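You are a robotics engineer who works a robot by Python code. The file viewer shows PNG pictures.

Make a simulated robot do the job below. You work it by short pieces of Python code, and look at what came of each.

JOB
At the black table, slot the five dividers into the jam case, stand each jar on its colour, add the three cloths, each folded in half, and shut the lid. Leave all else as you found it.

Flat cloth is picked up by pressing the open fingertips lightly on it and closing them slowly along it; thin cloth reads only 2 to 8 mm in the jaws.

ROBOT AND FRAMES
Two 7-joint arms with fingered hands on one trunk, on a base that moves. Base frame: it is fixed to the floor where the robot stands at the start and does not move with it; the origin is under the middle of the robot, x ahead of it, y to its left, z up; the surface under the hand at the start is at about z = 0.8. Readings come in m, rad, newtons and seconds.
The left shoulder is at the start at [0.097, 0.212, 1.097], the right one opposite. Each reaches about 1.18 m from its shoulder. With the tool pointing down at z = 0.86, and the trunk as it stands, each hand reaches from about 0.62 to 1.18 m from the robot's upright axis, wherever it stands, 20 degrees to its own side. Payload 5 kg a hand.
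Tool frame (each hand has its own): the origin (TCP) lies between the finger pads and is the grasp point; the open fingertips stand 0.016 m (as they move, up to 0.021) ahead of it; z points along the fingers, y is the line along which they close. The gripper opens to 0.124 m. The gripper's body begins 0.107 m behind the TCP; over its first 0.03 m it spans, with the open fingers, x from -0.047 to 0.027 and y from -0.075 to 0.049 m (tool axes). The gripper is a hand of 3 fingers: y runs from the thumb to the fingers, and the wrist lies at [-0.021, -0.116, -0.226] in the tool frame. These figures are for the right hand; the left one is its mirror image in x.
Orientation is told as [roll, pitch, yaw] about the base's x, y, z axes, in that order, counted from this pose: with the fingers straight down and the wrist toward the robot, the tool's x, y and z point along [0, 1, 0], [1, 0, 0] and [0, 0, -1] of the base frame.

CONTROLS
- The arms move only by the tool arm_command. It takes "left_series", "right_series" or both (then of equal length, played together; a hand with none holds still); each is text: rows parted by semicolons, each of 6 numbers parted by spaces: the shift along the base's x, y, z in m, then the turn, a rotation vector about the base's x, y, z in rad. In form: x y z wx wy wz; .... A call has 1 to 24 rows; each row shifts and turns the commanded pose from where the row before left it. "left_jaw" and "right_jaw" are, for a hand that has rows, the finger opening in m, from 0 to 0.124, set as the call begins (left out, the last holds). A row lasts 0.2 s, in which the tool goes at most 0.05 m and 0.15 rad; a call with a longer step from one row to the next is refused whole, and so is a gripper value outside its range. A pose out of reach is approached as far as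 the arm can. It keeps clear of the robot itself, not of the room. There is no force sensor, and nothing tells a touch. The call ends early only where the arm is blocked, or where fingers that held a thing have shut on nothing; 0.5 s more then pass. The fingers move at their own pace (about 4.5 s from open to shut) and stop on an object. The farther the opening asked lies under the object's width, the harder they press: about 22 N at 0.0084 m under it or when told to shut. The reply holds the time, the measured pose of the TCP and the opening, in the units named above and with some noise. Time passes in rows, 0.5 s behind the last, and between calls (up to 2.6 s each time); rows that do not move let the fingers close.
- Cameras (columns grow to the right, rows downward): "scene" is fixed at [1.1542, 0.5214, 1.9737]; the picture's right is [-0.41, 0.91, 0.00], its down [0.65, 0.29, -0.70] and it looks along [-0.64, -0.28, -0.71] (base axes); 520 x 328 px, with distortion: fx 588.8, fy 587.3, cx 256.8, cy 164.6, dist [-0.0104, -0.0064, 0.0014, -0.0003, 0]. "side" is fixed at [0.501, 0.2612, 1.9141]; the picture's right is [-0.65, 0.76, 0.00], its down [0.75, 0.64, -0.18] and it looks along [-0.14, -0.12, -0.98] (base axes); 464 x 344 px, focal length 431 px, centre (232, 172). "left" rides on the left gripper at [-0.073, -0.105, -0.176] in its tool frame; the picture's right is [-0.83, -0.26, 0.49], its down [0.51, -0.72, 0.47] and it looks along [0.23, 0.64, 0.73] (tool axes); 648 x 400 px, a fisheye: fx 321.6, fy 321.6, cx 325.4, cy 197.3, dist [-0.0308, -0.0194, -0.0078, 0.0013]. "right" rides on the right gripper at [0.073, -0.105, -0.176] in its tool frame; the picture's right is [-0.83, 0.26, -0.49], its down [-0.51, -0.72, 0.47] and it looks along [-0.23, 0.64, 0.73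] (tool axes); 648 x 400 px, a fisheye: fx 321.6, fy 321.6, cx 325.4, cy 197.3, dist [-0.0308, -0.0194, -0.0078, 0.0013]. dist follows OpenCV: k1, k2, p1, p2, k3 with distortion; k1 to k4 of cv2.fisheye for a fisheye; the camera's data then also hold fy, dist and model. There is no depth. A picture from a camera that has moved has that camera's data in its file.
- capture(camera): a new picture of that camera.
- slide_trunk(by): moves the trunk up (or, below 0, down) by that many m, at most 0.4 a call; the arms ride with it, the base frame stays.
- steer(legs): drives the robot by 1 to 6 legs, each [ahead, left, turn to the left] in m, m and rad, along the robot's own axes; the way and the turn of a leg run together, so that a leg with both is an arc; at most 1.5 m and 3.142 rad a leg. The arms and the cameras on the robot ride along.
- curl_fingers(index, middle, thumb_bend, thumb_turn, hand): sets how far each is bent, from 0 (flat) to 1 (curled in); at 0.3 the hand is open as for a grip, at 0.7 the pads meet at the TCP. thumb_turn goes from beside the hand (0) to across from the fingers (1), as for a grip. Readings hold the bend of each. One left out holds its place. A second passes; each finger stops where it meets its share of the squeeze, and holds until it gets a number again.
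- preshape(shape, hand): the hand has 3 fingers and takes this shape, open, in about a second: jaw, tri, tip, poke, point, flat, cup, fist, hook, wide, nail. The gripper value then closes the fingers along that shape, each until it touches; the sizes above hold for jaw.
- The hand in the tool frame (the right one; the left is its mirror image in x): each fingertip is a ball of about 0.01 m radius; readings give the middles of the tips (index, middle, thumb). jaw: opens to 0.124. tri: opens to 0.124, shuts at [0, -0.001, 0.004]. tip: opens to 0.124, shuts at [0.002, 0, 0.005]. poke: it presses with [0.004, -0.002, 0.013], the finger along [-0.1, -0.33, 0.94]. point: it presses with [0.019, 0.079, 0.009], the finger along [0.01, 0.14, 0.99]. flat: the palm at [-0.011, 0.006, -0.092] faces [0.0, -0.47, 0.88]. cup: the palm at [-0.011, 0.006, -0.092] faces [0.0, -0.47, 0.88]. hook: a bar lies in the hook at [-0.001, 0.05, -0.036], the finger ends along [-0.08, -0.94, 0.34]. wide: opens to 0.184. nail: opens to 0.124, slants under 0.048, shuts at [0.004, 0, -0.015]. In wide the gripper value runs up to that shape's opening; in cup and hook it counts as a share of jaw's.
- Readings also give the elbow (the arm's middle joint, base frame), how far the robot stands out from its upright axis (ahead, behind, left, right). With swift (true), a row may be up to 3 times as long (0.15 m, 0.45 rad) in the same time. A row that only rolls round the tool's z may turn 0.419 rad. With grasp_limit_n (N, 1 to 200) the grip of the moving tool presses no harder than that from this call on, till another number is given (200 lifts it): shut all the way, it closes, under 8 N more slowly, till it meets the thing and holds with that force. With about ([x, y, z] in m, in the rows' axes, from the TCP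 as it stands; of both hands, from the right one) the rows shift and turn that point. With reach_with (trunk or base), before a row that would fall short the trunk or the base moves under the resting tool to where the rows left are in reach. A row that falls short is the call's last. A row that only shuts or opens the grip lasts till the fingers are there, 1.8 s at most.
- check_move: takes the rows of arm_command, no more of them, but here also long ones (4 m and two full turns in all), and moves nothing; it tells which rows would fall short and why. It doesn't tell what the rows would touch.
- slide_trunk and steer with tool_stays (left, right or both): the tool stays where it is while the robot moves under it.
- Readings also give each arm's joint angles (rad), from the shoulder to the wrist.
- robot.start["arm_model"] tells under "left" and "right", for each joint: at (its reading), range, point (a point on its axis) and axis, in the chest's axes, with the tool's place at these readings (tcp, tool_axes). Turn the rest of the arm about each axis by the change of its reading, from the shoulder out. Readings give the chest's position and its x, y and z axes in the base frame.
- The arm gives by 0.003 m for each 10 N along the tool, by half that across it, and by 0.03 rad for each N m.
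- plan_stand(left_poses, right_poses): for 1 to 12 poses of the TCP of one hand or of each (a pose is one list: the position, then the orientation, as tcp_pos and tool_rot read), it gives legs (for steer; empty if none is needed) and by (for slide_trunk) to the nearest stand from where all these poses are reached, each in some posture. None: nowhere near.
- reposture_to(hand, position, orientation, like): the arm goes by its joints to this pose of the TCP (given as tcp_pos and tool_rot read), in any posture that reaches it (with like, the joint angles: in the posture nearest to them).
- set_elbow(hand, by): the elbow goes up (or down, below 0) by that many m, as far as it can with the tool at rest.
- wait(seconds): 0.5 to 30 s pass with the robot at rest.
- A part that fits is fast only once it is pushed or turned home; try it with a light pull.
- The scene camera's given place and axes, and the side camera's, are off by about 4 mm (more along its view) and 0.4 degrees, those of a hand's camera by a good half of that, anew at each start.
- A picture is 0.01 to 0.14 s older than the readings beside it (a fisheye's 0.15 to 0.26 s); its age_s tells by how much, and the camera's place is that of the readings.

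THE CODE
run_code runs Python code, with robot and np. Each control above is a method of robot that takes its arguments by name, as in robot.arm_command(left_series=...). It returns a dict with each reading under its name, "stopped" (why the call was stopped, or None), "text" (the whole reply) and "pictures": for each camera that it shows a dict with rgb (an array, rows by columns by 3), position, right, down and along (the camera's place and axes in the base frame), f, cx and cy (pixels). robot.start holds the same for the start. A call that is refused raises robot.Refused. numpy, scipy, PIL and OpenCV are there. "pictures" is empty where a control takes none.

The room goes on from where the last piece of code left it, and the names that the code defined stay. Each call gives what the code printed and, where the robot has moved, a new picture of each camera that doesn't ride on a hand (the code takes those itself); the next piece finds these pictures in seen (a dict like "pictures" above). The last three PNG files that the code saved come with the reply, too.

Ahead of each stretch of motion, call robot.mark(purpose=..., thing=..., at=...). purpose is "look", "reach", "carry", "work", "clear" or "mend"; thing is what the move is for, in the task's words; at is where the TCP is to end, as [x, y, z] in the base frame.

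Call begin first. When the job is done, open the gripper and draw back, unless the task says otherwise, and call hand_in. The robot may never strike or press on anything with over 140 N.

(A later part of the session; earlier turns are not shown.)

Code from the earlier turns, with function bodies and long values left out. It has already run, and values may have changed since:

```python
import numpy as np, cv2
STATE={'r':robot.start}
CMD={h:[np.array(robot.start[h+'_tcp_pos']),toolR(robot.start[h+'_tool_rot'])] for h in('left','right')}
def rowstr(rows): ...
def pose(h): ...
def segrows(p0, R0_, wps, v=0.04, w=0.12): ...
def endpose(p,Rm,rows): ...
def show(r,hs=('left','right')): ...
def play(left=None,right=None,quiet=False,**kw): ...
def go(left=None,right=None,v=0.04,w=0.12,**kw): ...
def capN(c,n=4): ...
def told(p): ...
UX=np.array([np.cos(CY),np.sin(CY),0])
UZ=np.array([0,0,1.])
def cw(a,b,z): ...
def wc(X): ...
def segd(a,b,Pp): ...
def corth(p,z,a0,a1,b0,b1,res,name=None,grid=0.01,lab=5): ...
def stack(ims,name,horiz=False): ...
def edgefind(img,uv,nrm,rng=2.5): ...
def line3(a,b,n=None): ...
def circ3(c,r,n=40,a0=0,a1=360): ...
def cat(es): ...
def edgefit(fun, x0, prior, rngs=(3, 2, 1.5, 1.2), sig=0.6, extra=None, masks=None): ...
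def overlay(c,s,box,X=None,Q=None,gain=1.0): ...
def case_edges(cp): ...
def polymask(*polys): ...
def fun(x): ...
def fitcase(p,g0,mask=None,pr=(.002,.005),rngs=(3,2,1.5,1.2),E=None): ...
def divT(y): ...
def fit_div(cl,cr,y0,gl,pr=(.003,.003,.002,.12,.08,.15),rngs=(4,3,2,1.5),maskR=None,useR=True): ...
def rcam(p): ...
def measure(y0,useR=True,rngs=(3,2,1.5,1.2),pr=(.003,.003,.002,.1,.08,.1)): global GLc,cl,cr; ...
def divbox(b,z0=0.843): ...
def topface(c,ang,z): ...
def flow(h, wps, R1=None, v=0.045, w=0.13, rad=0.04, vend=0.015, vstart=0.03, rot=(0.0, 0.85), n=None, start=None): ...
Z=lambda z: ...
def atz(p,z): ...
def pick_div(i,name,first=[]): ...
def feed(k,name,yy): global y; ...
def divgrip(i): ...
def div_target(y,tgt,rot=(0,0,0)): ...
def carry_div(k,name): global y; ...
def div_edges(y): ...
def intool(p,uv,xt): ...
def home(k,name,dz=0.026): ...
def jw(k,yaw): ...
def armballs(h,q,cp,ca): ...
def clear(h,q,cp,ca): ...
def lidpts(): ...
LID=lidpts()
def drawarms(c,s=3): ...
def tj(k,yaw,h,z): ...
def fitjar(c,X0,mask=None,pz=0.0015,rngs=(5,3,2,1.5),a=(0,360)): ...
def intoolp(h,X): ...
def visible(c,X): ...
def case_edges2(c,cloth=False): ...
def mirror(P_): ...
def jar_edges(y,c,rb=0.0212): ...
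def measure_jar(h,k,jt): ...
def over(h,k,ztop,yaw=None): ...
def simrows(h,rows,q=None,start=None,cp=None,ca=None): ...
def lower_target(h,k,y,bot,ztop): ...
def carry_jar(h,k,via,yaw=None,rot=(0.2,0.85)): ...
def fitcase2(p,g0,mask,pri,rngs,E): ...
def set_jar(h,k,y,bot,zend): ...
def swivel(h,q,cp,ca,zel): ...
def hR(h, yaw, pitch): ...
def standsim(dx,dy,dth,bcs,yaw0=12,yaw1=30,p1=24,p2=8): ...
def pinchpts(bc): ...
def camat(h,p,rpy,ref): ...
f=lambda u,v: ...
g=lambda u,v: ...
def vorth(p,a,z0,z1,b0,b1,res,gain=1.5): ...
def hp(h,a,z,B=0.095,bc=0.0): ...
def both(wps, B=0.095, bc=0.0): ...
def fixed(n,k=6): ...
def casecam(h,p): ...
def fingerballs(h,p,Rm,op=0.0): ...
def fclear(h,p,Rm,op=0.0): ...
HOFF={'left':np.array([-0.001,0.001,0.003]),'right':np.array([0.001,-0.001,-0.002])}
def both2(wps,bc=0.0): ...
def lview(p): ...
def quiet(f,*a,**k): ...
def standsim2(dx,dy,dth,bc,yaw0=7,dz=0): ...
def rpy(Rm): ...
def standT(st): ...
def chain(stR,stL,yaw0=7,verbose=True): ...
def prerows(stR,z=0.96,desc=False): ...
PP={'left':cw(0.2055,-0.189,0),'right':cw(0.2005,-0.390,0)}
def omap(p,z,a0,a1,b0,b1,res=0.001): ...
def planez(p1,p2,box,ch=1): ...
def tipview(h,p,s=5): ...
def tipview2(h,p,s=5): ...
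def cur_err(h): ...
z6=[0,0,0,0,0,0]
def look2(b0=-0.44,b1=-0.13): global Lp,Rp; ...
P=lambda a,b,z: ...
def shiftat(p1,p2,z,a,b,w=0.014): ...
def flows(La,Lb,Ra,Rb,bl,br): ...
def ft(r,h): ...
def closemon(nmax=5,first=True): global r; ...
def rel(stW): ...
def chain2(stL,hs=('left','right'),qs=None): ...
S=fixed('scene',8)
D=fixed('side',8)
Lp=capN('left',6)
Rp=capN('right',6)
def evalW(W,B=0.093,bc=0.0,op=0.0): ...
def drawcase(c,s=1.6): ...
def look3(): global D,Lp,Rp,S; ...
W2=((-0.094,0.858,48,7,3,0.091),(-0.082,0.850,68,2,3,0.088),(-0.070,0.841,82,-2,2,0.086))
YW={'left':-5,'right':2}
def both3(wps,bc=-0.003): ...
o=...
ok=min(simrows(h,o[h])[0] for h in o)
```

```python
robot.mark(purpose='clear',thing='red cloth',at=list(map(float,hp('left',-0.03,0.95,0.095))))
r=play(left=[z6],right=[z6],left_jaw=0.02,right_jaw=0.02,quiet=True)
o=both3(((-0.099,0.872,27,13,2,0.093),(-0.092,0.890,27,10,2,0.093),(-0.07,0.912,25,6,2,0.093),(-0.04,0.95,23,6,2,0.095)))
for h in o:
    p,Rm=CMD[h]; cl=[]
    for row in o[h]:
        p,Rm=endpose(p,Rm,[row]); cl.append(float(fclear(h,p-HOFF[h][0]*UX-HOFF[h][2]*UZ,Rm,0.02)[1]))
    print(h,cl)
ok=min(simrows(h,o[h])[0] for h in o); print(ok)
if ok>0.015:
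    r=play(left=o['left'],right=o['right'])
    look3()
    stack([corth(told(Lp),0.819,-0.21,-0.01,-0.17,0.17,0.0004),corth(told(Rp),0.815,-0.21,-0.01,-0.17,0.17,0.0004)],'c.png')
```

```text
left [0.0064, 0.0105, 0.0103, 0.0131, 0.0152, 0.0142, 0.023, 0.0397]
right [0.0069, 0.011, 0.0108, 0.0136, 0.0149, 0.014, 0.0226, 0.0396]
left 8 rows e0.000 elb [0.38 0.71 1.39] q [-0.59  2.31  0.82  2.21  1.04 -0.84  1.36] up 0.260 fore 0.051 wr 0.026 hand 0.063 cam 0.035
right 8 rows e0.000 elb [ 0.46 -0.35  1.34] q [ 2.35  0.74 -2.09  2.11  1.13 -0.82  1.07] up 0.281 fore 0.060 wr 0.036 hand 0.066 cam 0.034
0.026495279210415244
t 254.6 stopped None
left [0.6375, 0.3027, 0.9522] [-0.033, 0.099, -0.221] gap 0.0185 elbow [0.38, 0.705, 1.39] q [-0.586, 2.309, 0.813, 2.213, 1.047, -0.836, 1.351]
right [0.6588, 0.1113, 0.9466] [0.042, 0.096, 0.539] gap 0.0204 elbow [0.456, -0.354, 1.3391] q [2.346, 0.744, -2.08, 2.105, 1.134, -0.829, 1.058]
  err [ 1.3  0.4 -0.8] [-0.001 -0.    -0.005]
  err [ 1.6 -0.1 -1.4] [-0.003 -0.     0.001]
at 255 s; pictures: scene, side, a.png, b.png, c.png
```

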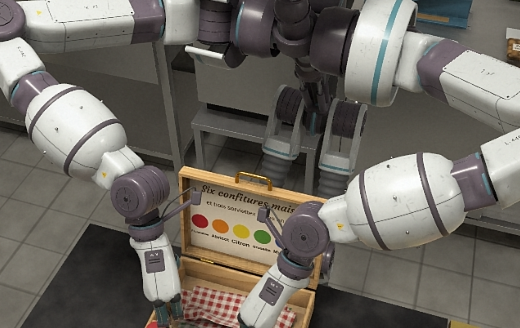

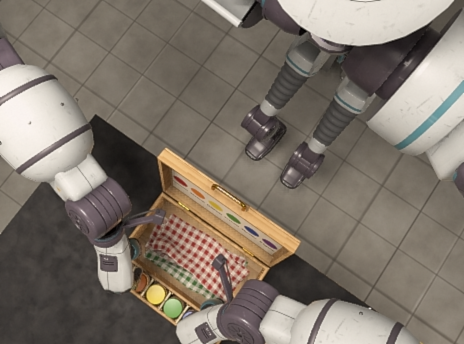

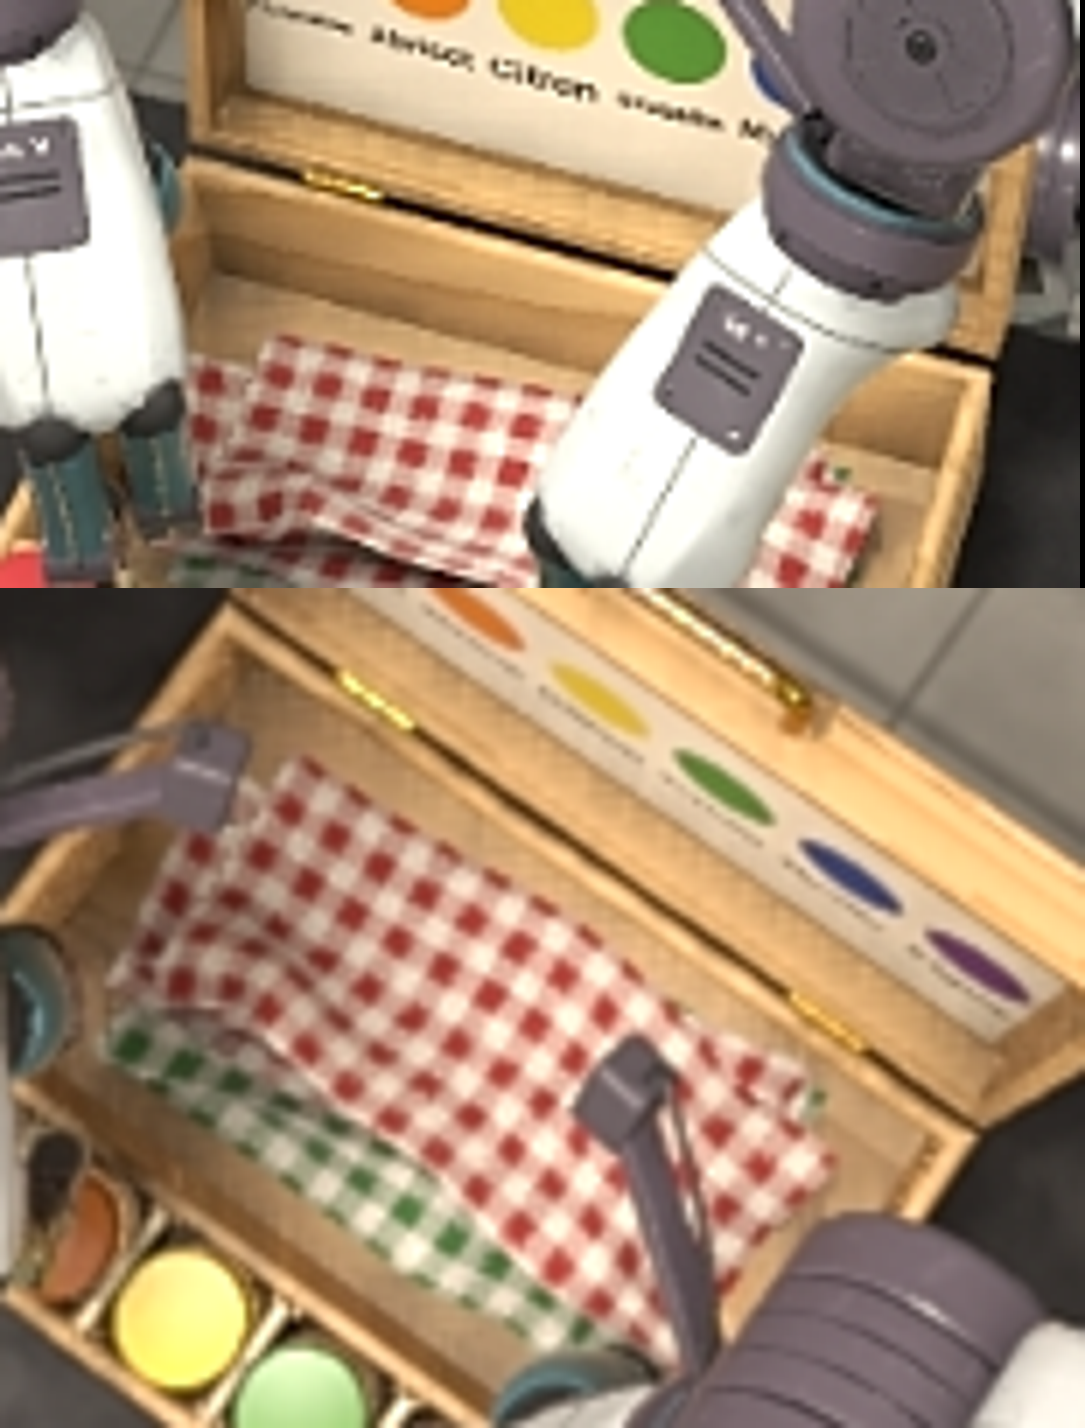

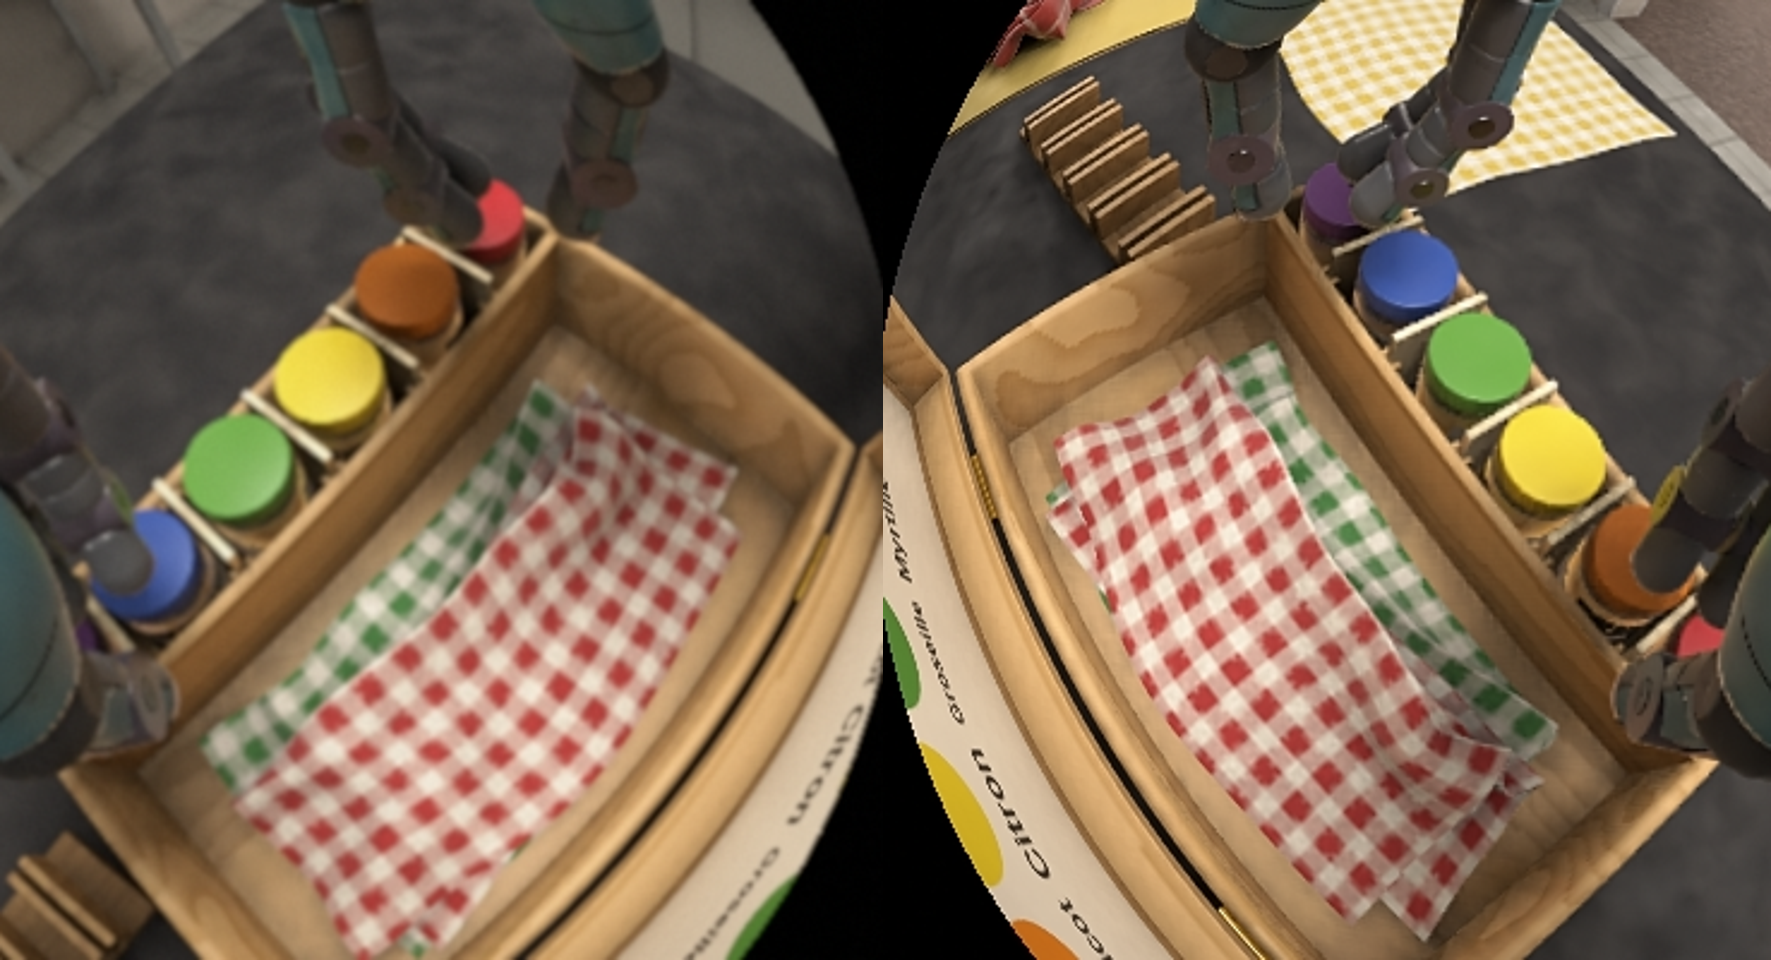

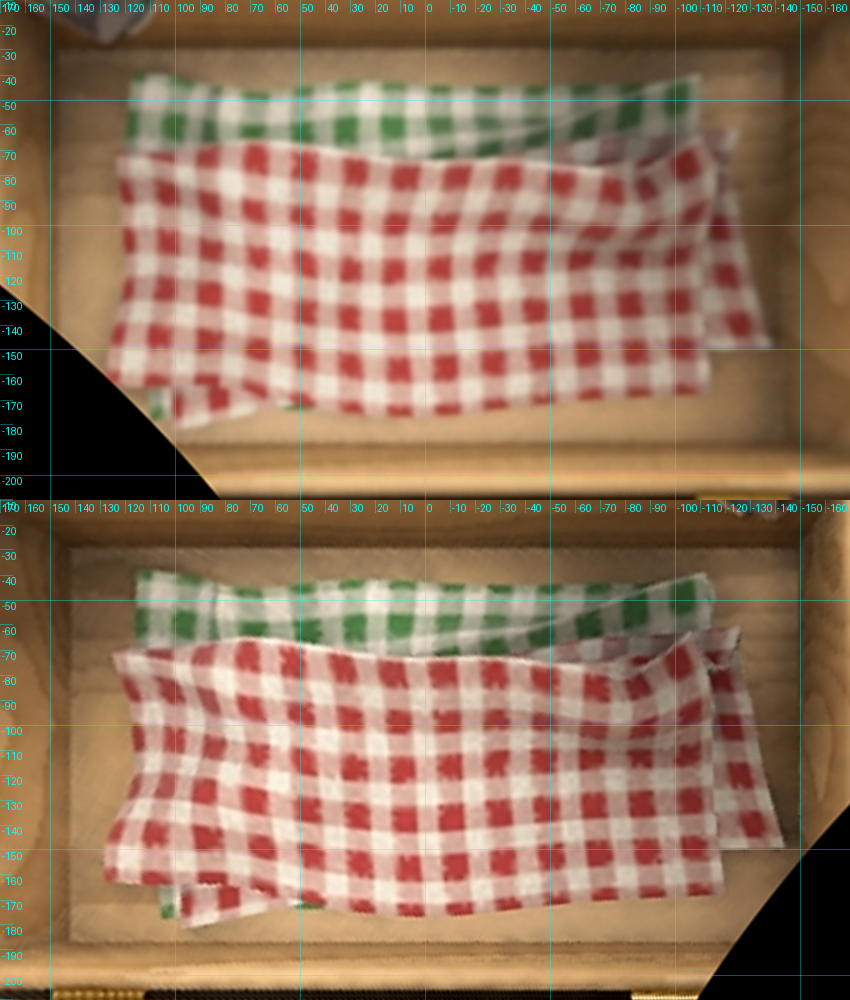

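```python
r=STATE['r']
o={h:segrows(*CMD[h],[(hp(h,0.02,0.96,0.095,0.06),hR(h,18,3),2),(hp(h,0.15,0.945,0.096,0.225),hR(h,10,0),5),(hp(h,0.2,0.905,0.097,0.292),hR(h,7,0),3)]) for h in('left','right')}
ex={h:list(o[h])+[[0,0,-0.045,0,0,0]]*2+[[0,0,0.04,0,0,0]]*4 for h in o}
print(robot.check_move(left_series=rowstr(ex['left']),right_series=rowstr(ex['right']))['text'])
for h in o: simrows(h,ex[h][:12]); print(np.linalg.norm(np.array(o[h])[:,:3],axis=1).max())
```

```text
every row is in reach
left fingertips at the last pose, as now bent (base frame): [[0.866, 0.612, 0.973], [0.867, 0.637, 0.973], [0.826, 0.622, 0.974]]
right fingertips at the last pose, as now bent (base frame): [[0.886, 0.44, 0.967], [0.891, 0.417, 0.967], [0.848, 0.423, 0.968]]
left 12 rows e0.000 elb [0.38 0.73 1.3 ] q [-0.83  2.23  0.67  1.45  1.32 -0.36  0.78] up 0.259 fore 0.128 wr 0.103 hand 0.149 cam 0.112
0.043786413417862845
right 12 rows e0.000 elb [0.56 0.02 1.21] q [ 2.   -0.09 -2.02  1.07  1.07 -0.87  1.3 ] up 0.068 fore 0.095 wr 0.104 hand 0.152 cam 0.111
0.04378641341786289
at 255 s; pictures: scene, side
```

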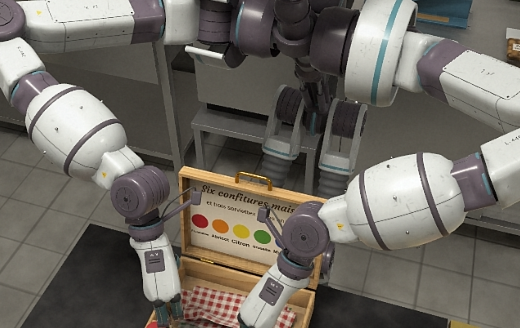

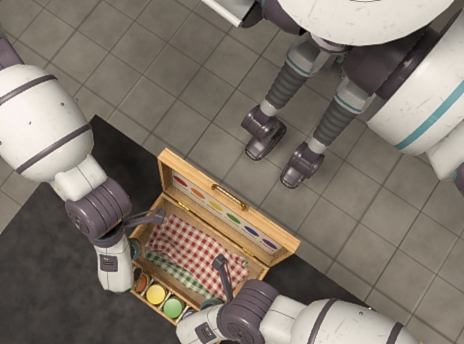

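```python
robot.mark(purpose='reach',thing='yellow cloth',at=list(map(float,hp('left',0.2,0.818,0.097,0.292))))
r=play(left=o['left'],right=o['right'],left_jaw=0.024,right_jaw=0.024)
Lp=capN('left',6);Rp=capN('right',6); L1,R1_=told(Lp),told(Rp)
I1=corth(L1,0.806,0.05,0.36,0.14,0.45,0.0004); I2=corth(R1_,0.801,0.05,0.36,0.14,0.45,0.0004)
stack([I1,I2],'a.png',True)
for h in PP: print(h,np.round(wc(pose(h)[0]),4),ft(r,h).tolist())
```

```text
t 257.9 stopped None
left [0.8467, 0.6215, 0.9073] [0.002, -0.002, -0.021] gap 0.0218 elbow [0.351, 0.746, 1.3369] q [-0.689, 2.185, 0.686, 1.51, 1.443, -0.482, 0.649]
right [0.8682, 0.4279, 0.9011] [0.004, 0.003, 0.219] gap 0.0233 elbow [0.563, 0.003, 1.2461] q [2.066, -0.042, -1.901, 1.138, 1.114, -0.974, 1.232]
  err [ 1.2 -0.1 -0.7] [ 0.002 -0.002  0.002]
  err [ 1.3  1.1 -1.9] [ 0.003  0.004 -0.003]
left [0.2002 0.3897 0.9073] [[-0.009, 0.0213, 0.0046], [0.0161, 0.0216, 0.0048], [-0.0007, -0.0228, 0.0042]]
right [0.2024 0.195  0.9011] [[0.0087, 0.022, 0.0048], [-0.0145, 0.0223, 0.0054], [-0.0001, -0.0231, 0.0038]]
at 258 s; pictures: scene, side, a.png
```

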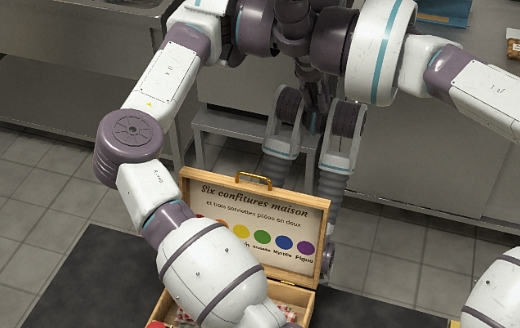

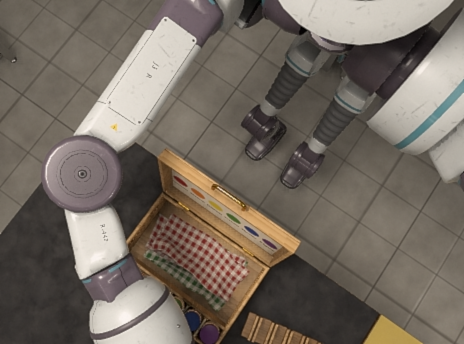

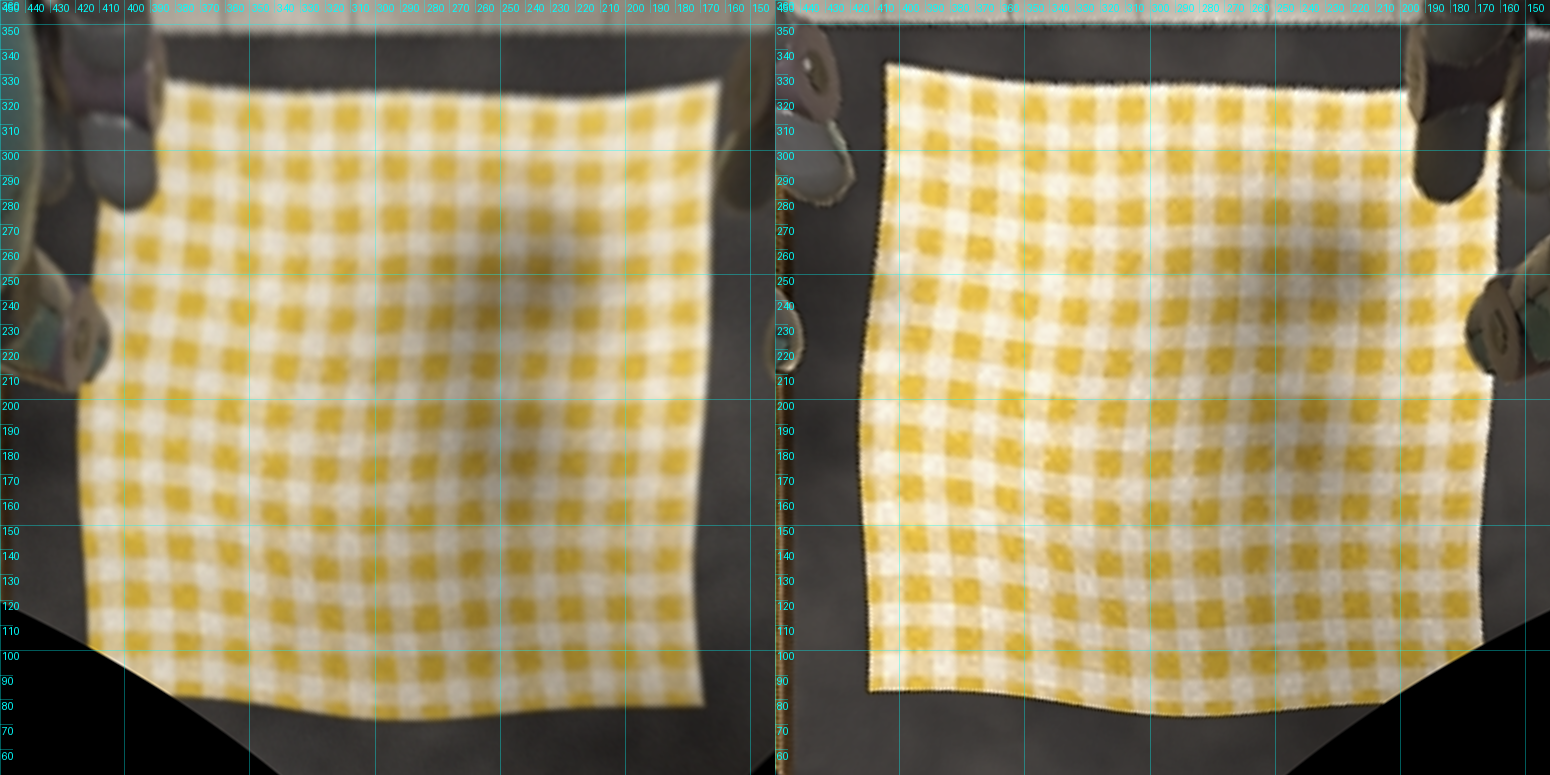

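```python
tl=cw(0.2025,0.390,0.8175)-[0.0008,0,0]; tr=cw(0.2018,0.1915,0.8128)-[0.0008,0.0008,0]
r=go(left=[(atz(tl,0.83),hR('left',7,-0.2),3),(tl,None,3)],right=[(atz(tr,0.825),hR('right',7,0.55),3),(tr,None,3)])
for h in PP: print(h,np.round(wc(pose(h)[0]),4),ft(r,h).tolist())
look2(0.14,0.45)
```

```text
t 259.6 stopped None
left [0.8494, 0.622, 0.8189] [0.002, -0.002, -0.021] gap 0.0218 elbow [0.3819, 0.7299, 1.2982] q [-0.843, 2.239, 0.681, 1.431, 1.33, -0.36, 0.771]
right [0.8691, 0.4247, 0.8132] [0.0, 0.007, 0.22] gap 0.0237 elbow [0.5471, 0.001, 1.1199] q [1.778, -0.033, -1.628, 1.052, 0.794, -1.054, 1.114]
  err [1.2 0.  1.4] [0.002 0.001 0.002]
  err [1.9 1.1 0.4] [-0.001 -0.003 -0.002]
left [0.2029 0.39   0.8189] [[-0.009, 0.0213, 0.0046], [0.0161, 0.0216, 0.0048], [-0.0007, -0.0228, 0.0042]]
right [0.2029 0.1917 0.8132] [[0.0087, 0.022, 0.0048], [-0.0145, 0.0223, 0.0054], [-0.0001, -0.0231, 0.0038]]
at 260 s; pictures: scene, side, b.png, a.png
```

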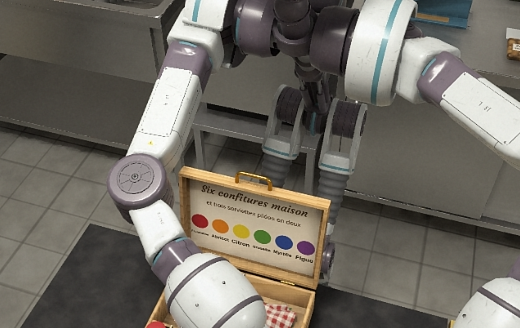

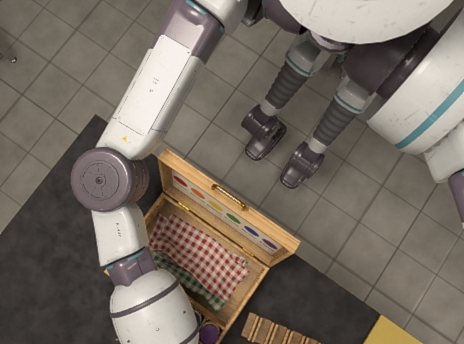

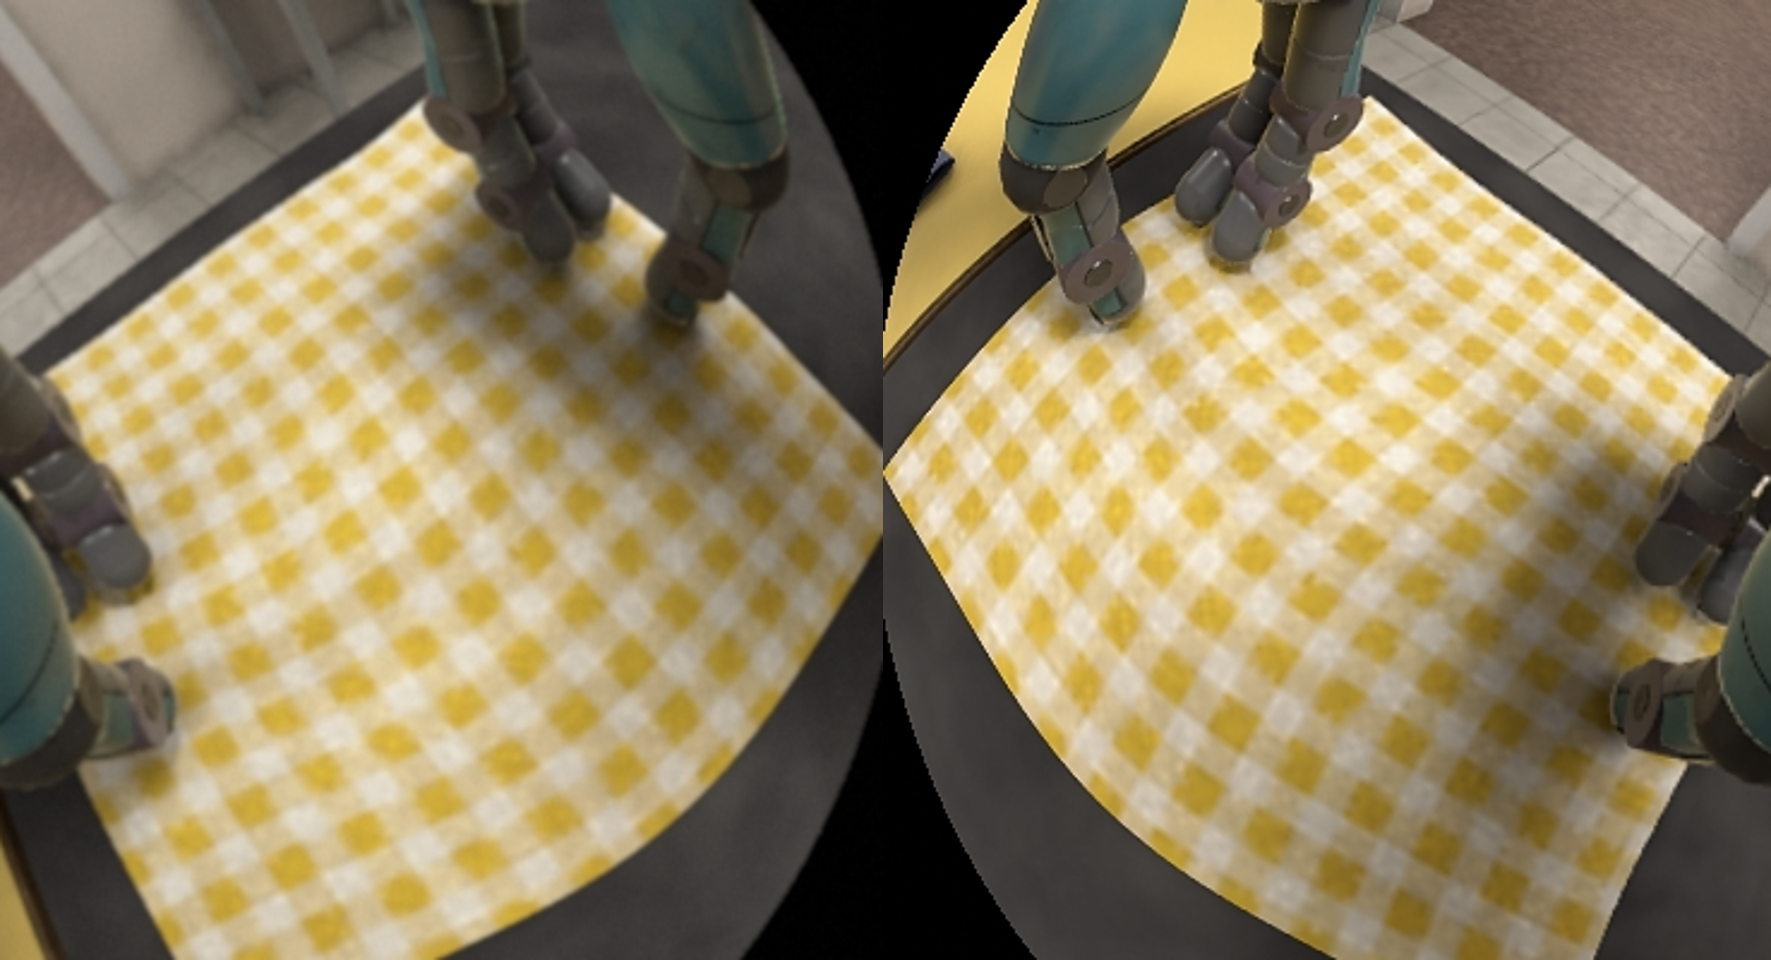

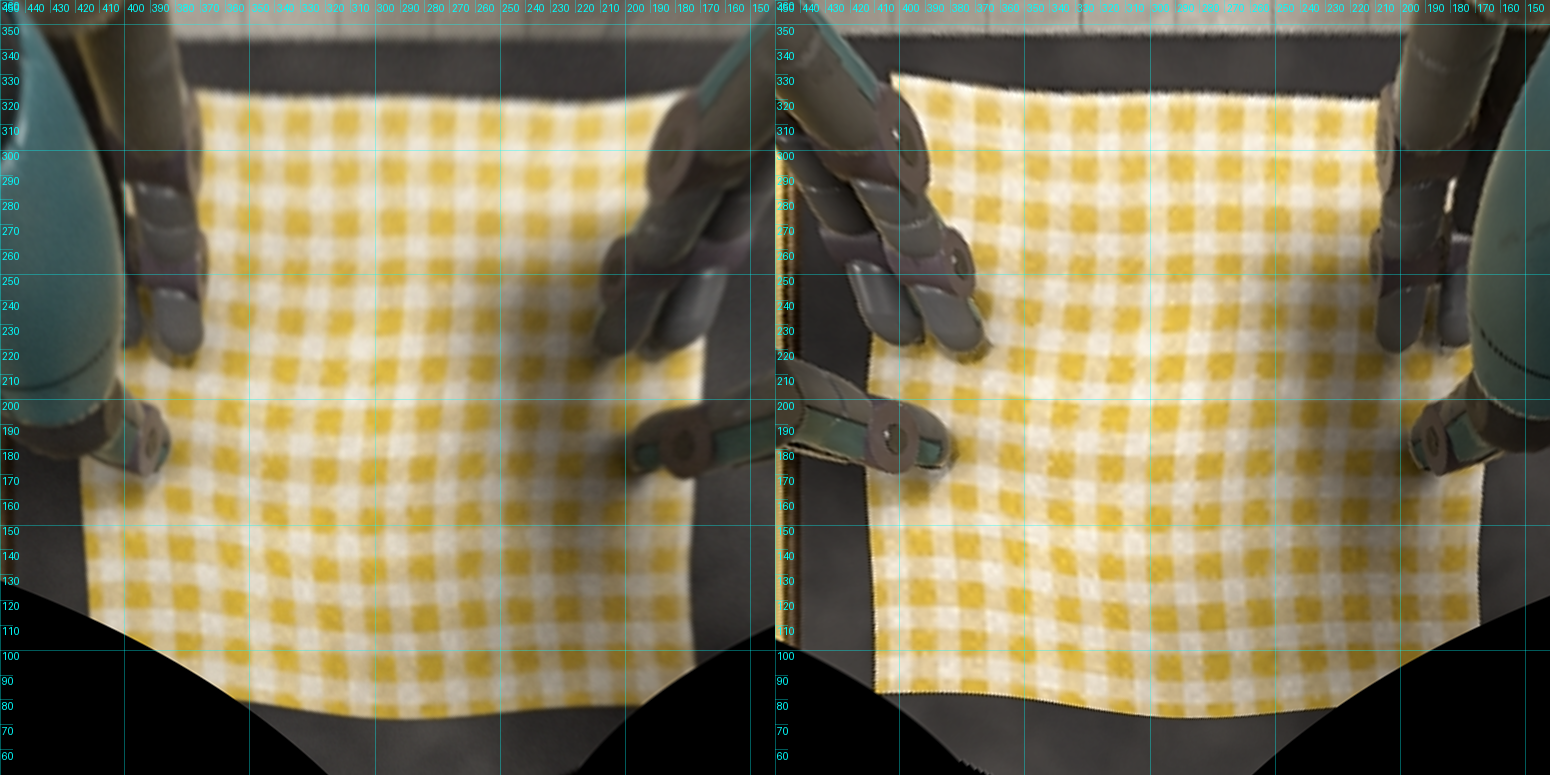

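```python
r=STATE['r']; cp=np.array(r['chest position']); ca=np.array(r['chest axes'])
c,pts=clear('right',r['right_joint angles'],cp,ca); print(c); print(np.round(pts,3))
S2=fixed('scene',8); D2=fixed('side',8)
stack([stack_ for stack_ in [overlay(S2,5,(130,120,350,328),gain=1.2)]],'a.png')
stack([overlay(D2,6,(100,100,320,280),gain=1.1)],'b.png')
# lid/case shift against the pictures taken before this move
def shift(A,B,box):
    x0,y0,x1,y1=box; a=cv2.cvtColor(A['rgb'].astype(np.float32)[y0:y1,x0:x1],cv2.COLOR_RGB2GRAY); b=cv2.cvtColor(B['rgb'].astype(np.float32)[y0:y1,x0:x1],cv2.COLOR_RGB2GRAY)
    return np.round(cv2.phaseCorrelate(a.astype(np.float64),b.astype(np.float64),cv2.createHanningWindow(a.shape[::-1],cv2.CV_64F))[0],2)
print(shift(D,D2,(165,150,215,200)),shift(D,D2,(250,215,305,265)),shift(S,S2,(225,165,290,215)))
print(np.round(LID.min(0),3),np.round(LID.max(0),3),len(LID))
```

```text
{'up': np.float64(0.00973340668011241), 'fore': np.float64(0.044298644430321804), 'wr': np.float64(0.250714762066531), 'hand': np.float64(0.31440498131444683), 'cam': np.float64(0.30216214664524)}
[[ 0.085  0.022  1.244]
 [ 0.087 -0.062  1.244]
 [ 0.226 -0.054  1.207]
 [ 0.546  0.     1.12 ]
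 [ 0.637  0.11   1.089]
 [ 0.763  0.378  1.039]
 [ 0.795  0.385  0.995]]
[0.07 0.02] [-0.03  0.04] [-0.01  0.02]
[0.403 0.031 0.869] [0.503 0.35  1.128] 709
at 260 s; pictures: a.png, b.png
```

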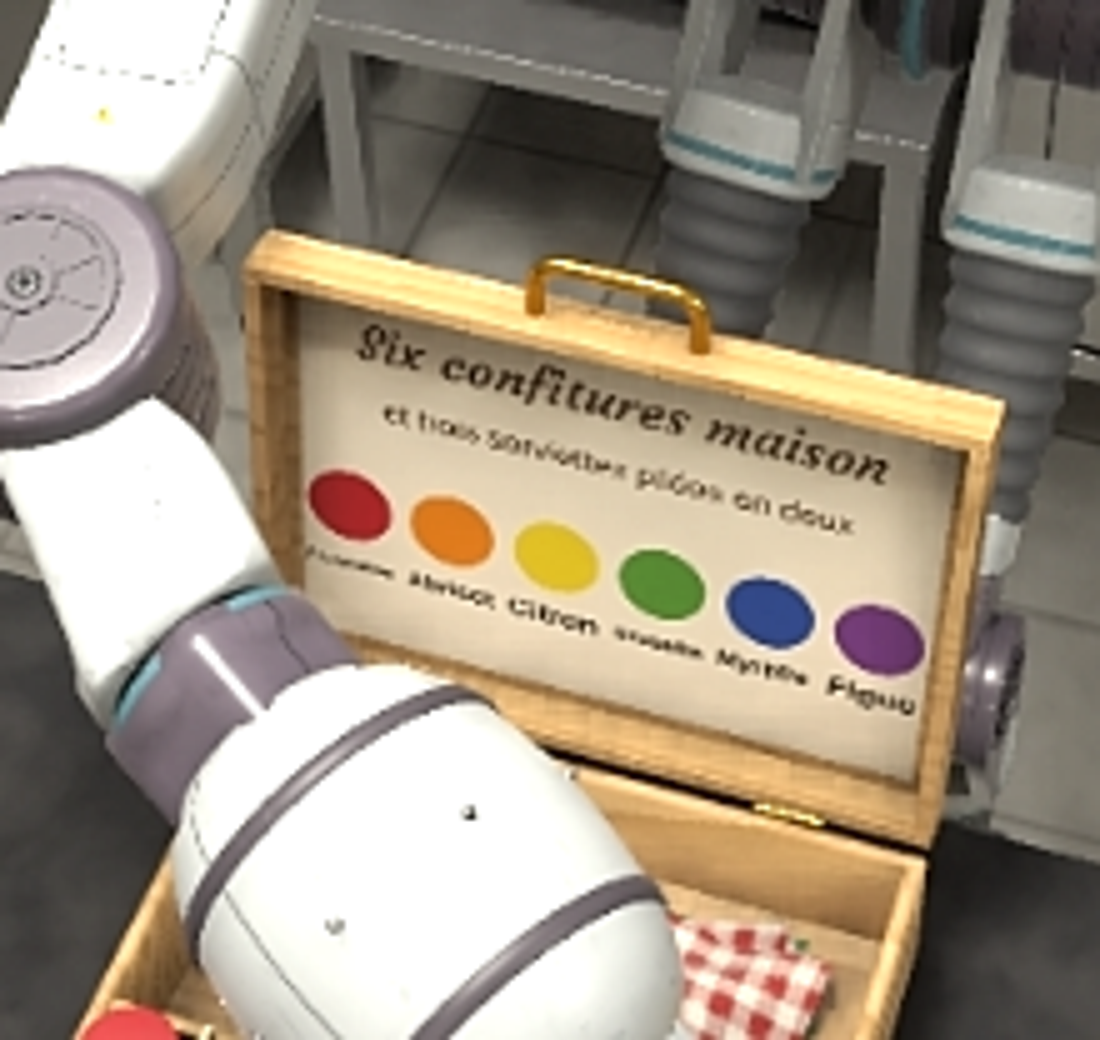

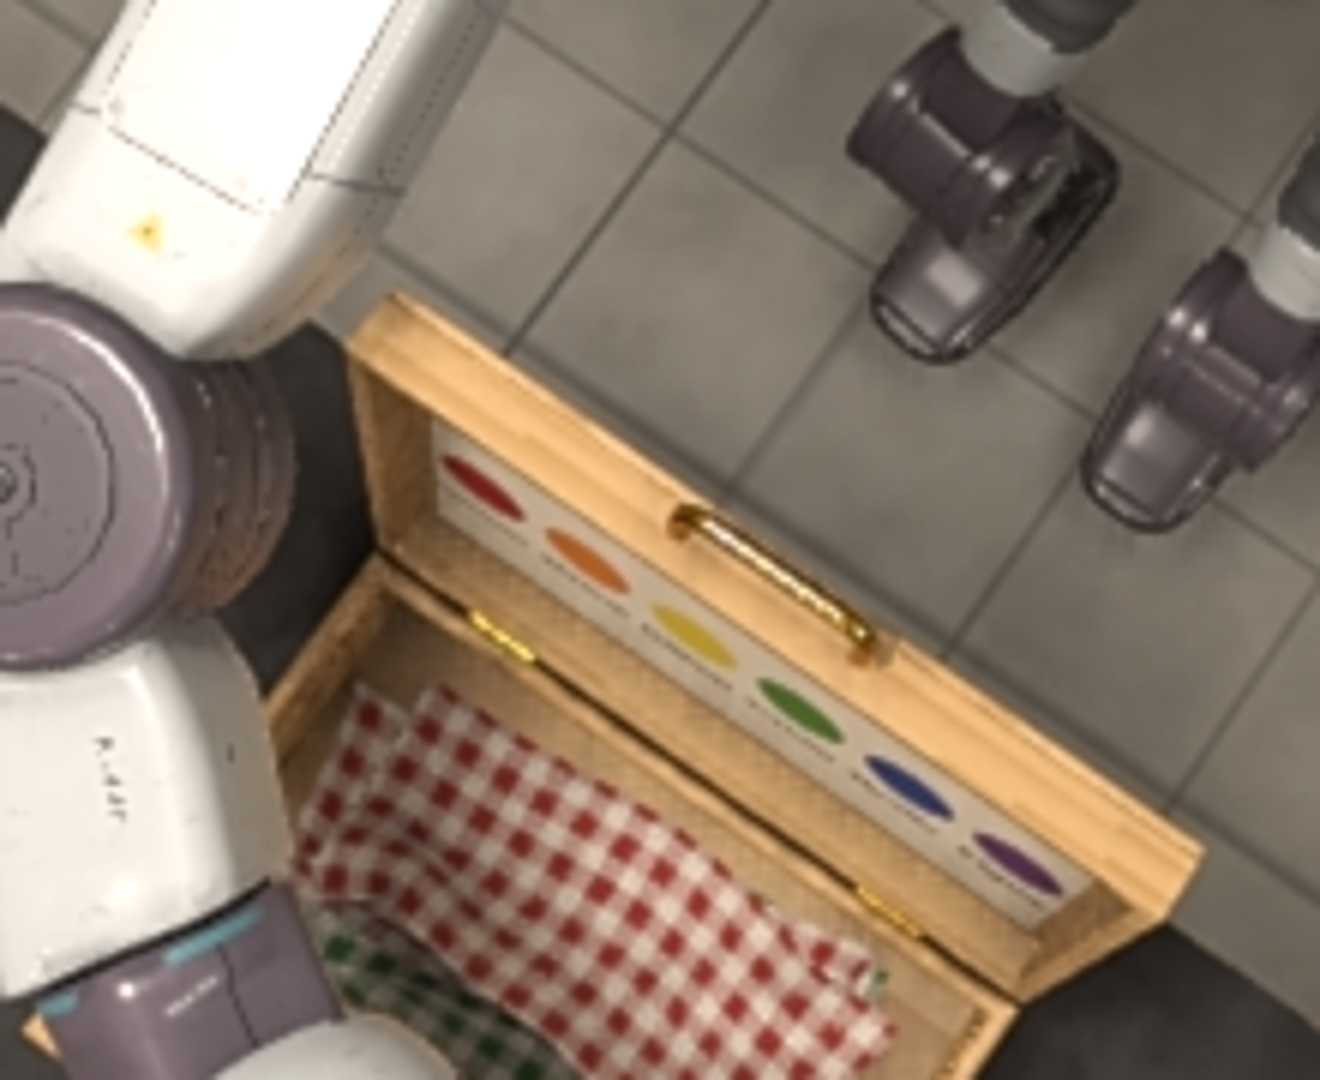

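```python
robot.mark(purpose='work',thing='yellow cloth',at=list(map(float,tl)))
r=play(left=[[0,0,-0.0005,0,0,0],z6],right=[[0,0,-0.0012,0,0,0],z6],quiet=True)
show(r)
r=play(left=[z6],right=[z6],left_jaw=0.0,right_jaw=0.0,grasp_limit_n=14)
for h in PP: print(h,np.round(wc(pose(h)[0]),4),ft(r,h).tolist())
look2(0.14,0.45)
```

```text
t 260.5 stopped None
left [0.8495, 0.622, 0.8184] [0.002, -0.005, -0.021] gap 0.0266 elbow [0.381, 0.7308, 1.297] q [-0.845, 2.238, 0.681, 1.431, 1.319, -0.356, 0.78]
right [0.869, 0.4248, 0.8129] [0.002, 0.011, 0.22] gap 0.0252 elbow [0.547, 0.001, 1.1189] q [1.778, -0.035, -1.627, 1.051, 0.798, -1.054, 1.11]
t 262.5 stopped None
left [0.8484, 0.6221, 0.8181] [0.002, -0.002, -0.021] gap 0.0 elbow [0.3809, 0.7311, 1.2982] q [-0.843, 2.239, 0.681, 1.433, 1.326, -0.36, 0.775]
right [0.8689, 0.4261, 0.813] [0.004, 0.007, 0.222] gap 0.0 elbow [0.547, 0.001, 1.1189] q [1.778, -0.035, -1.627, 1.051, 0.796, -1.052, 1.112]
  err [0.2 0.1 1.1] [0.002 0.001 0.002]
  err [1.7 2.5 1.4] [ 0.003 -0.002  0.   ]
left [0.202  0.3902 0.8181] [[-0.0094, 0.0028, 0.0036], [0.0152, 0.0026, 0.0026], [0.0017, -0.0092, 0.0029]]
right [0.2029 0.1931 0.813 ] [[0.0078, 0.0057, 0.0051], [-0.016, 0.0018, 0.0042], [-0.0007, -0.006, 0.0032]]
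at 263 s; pictures: scene, side, b.png, a.png
```

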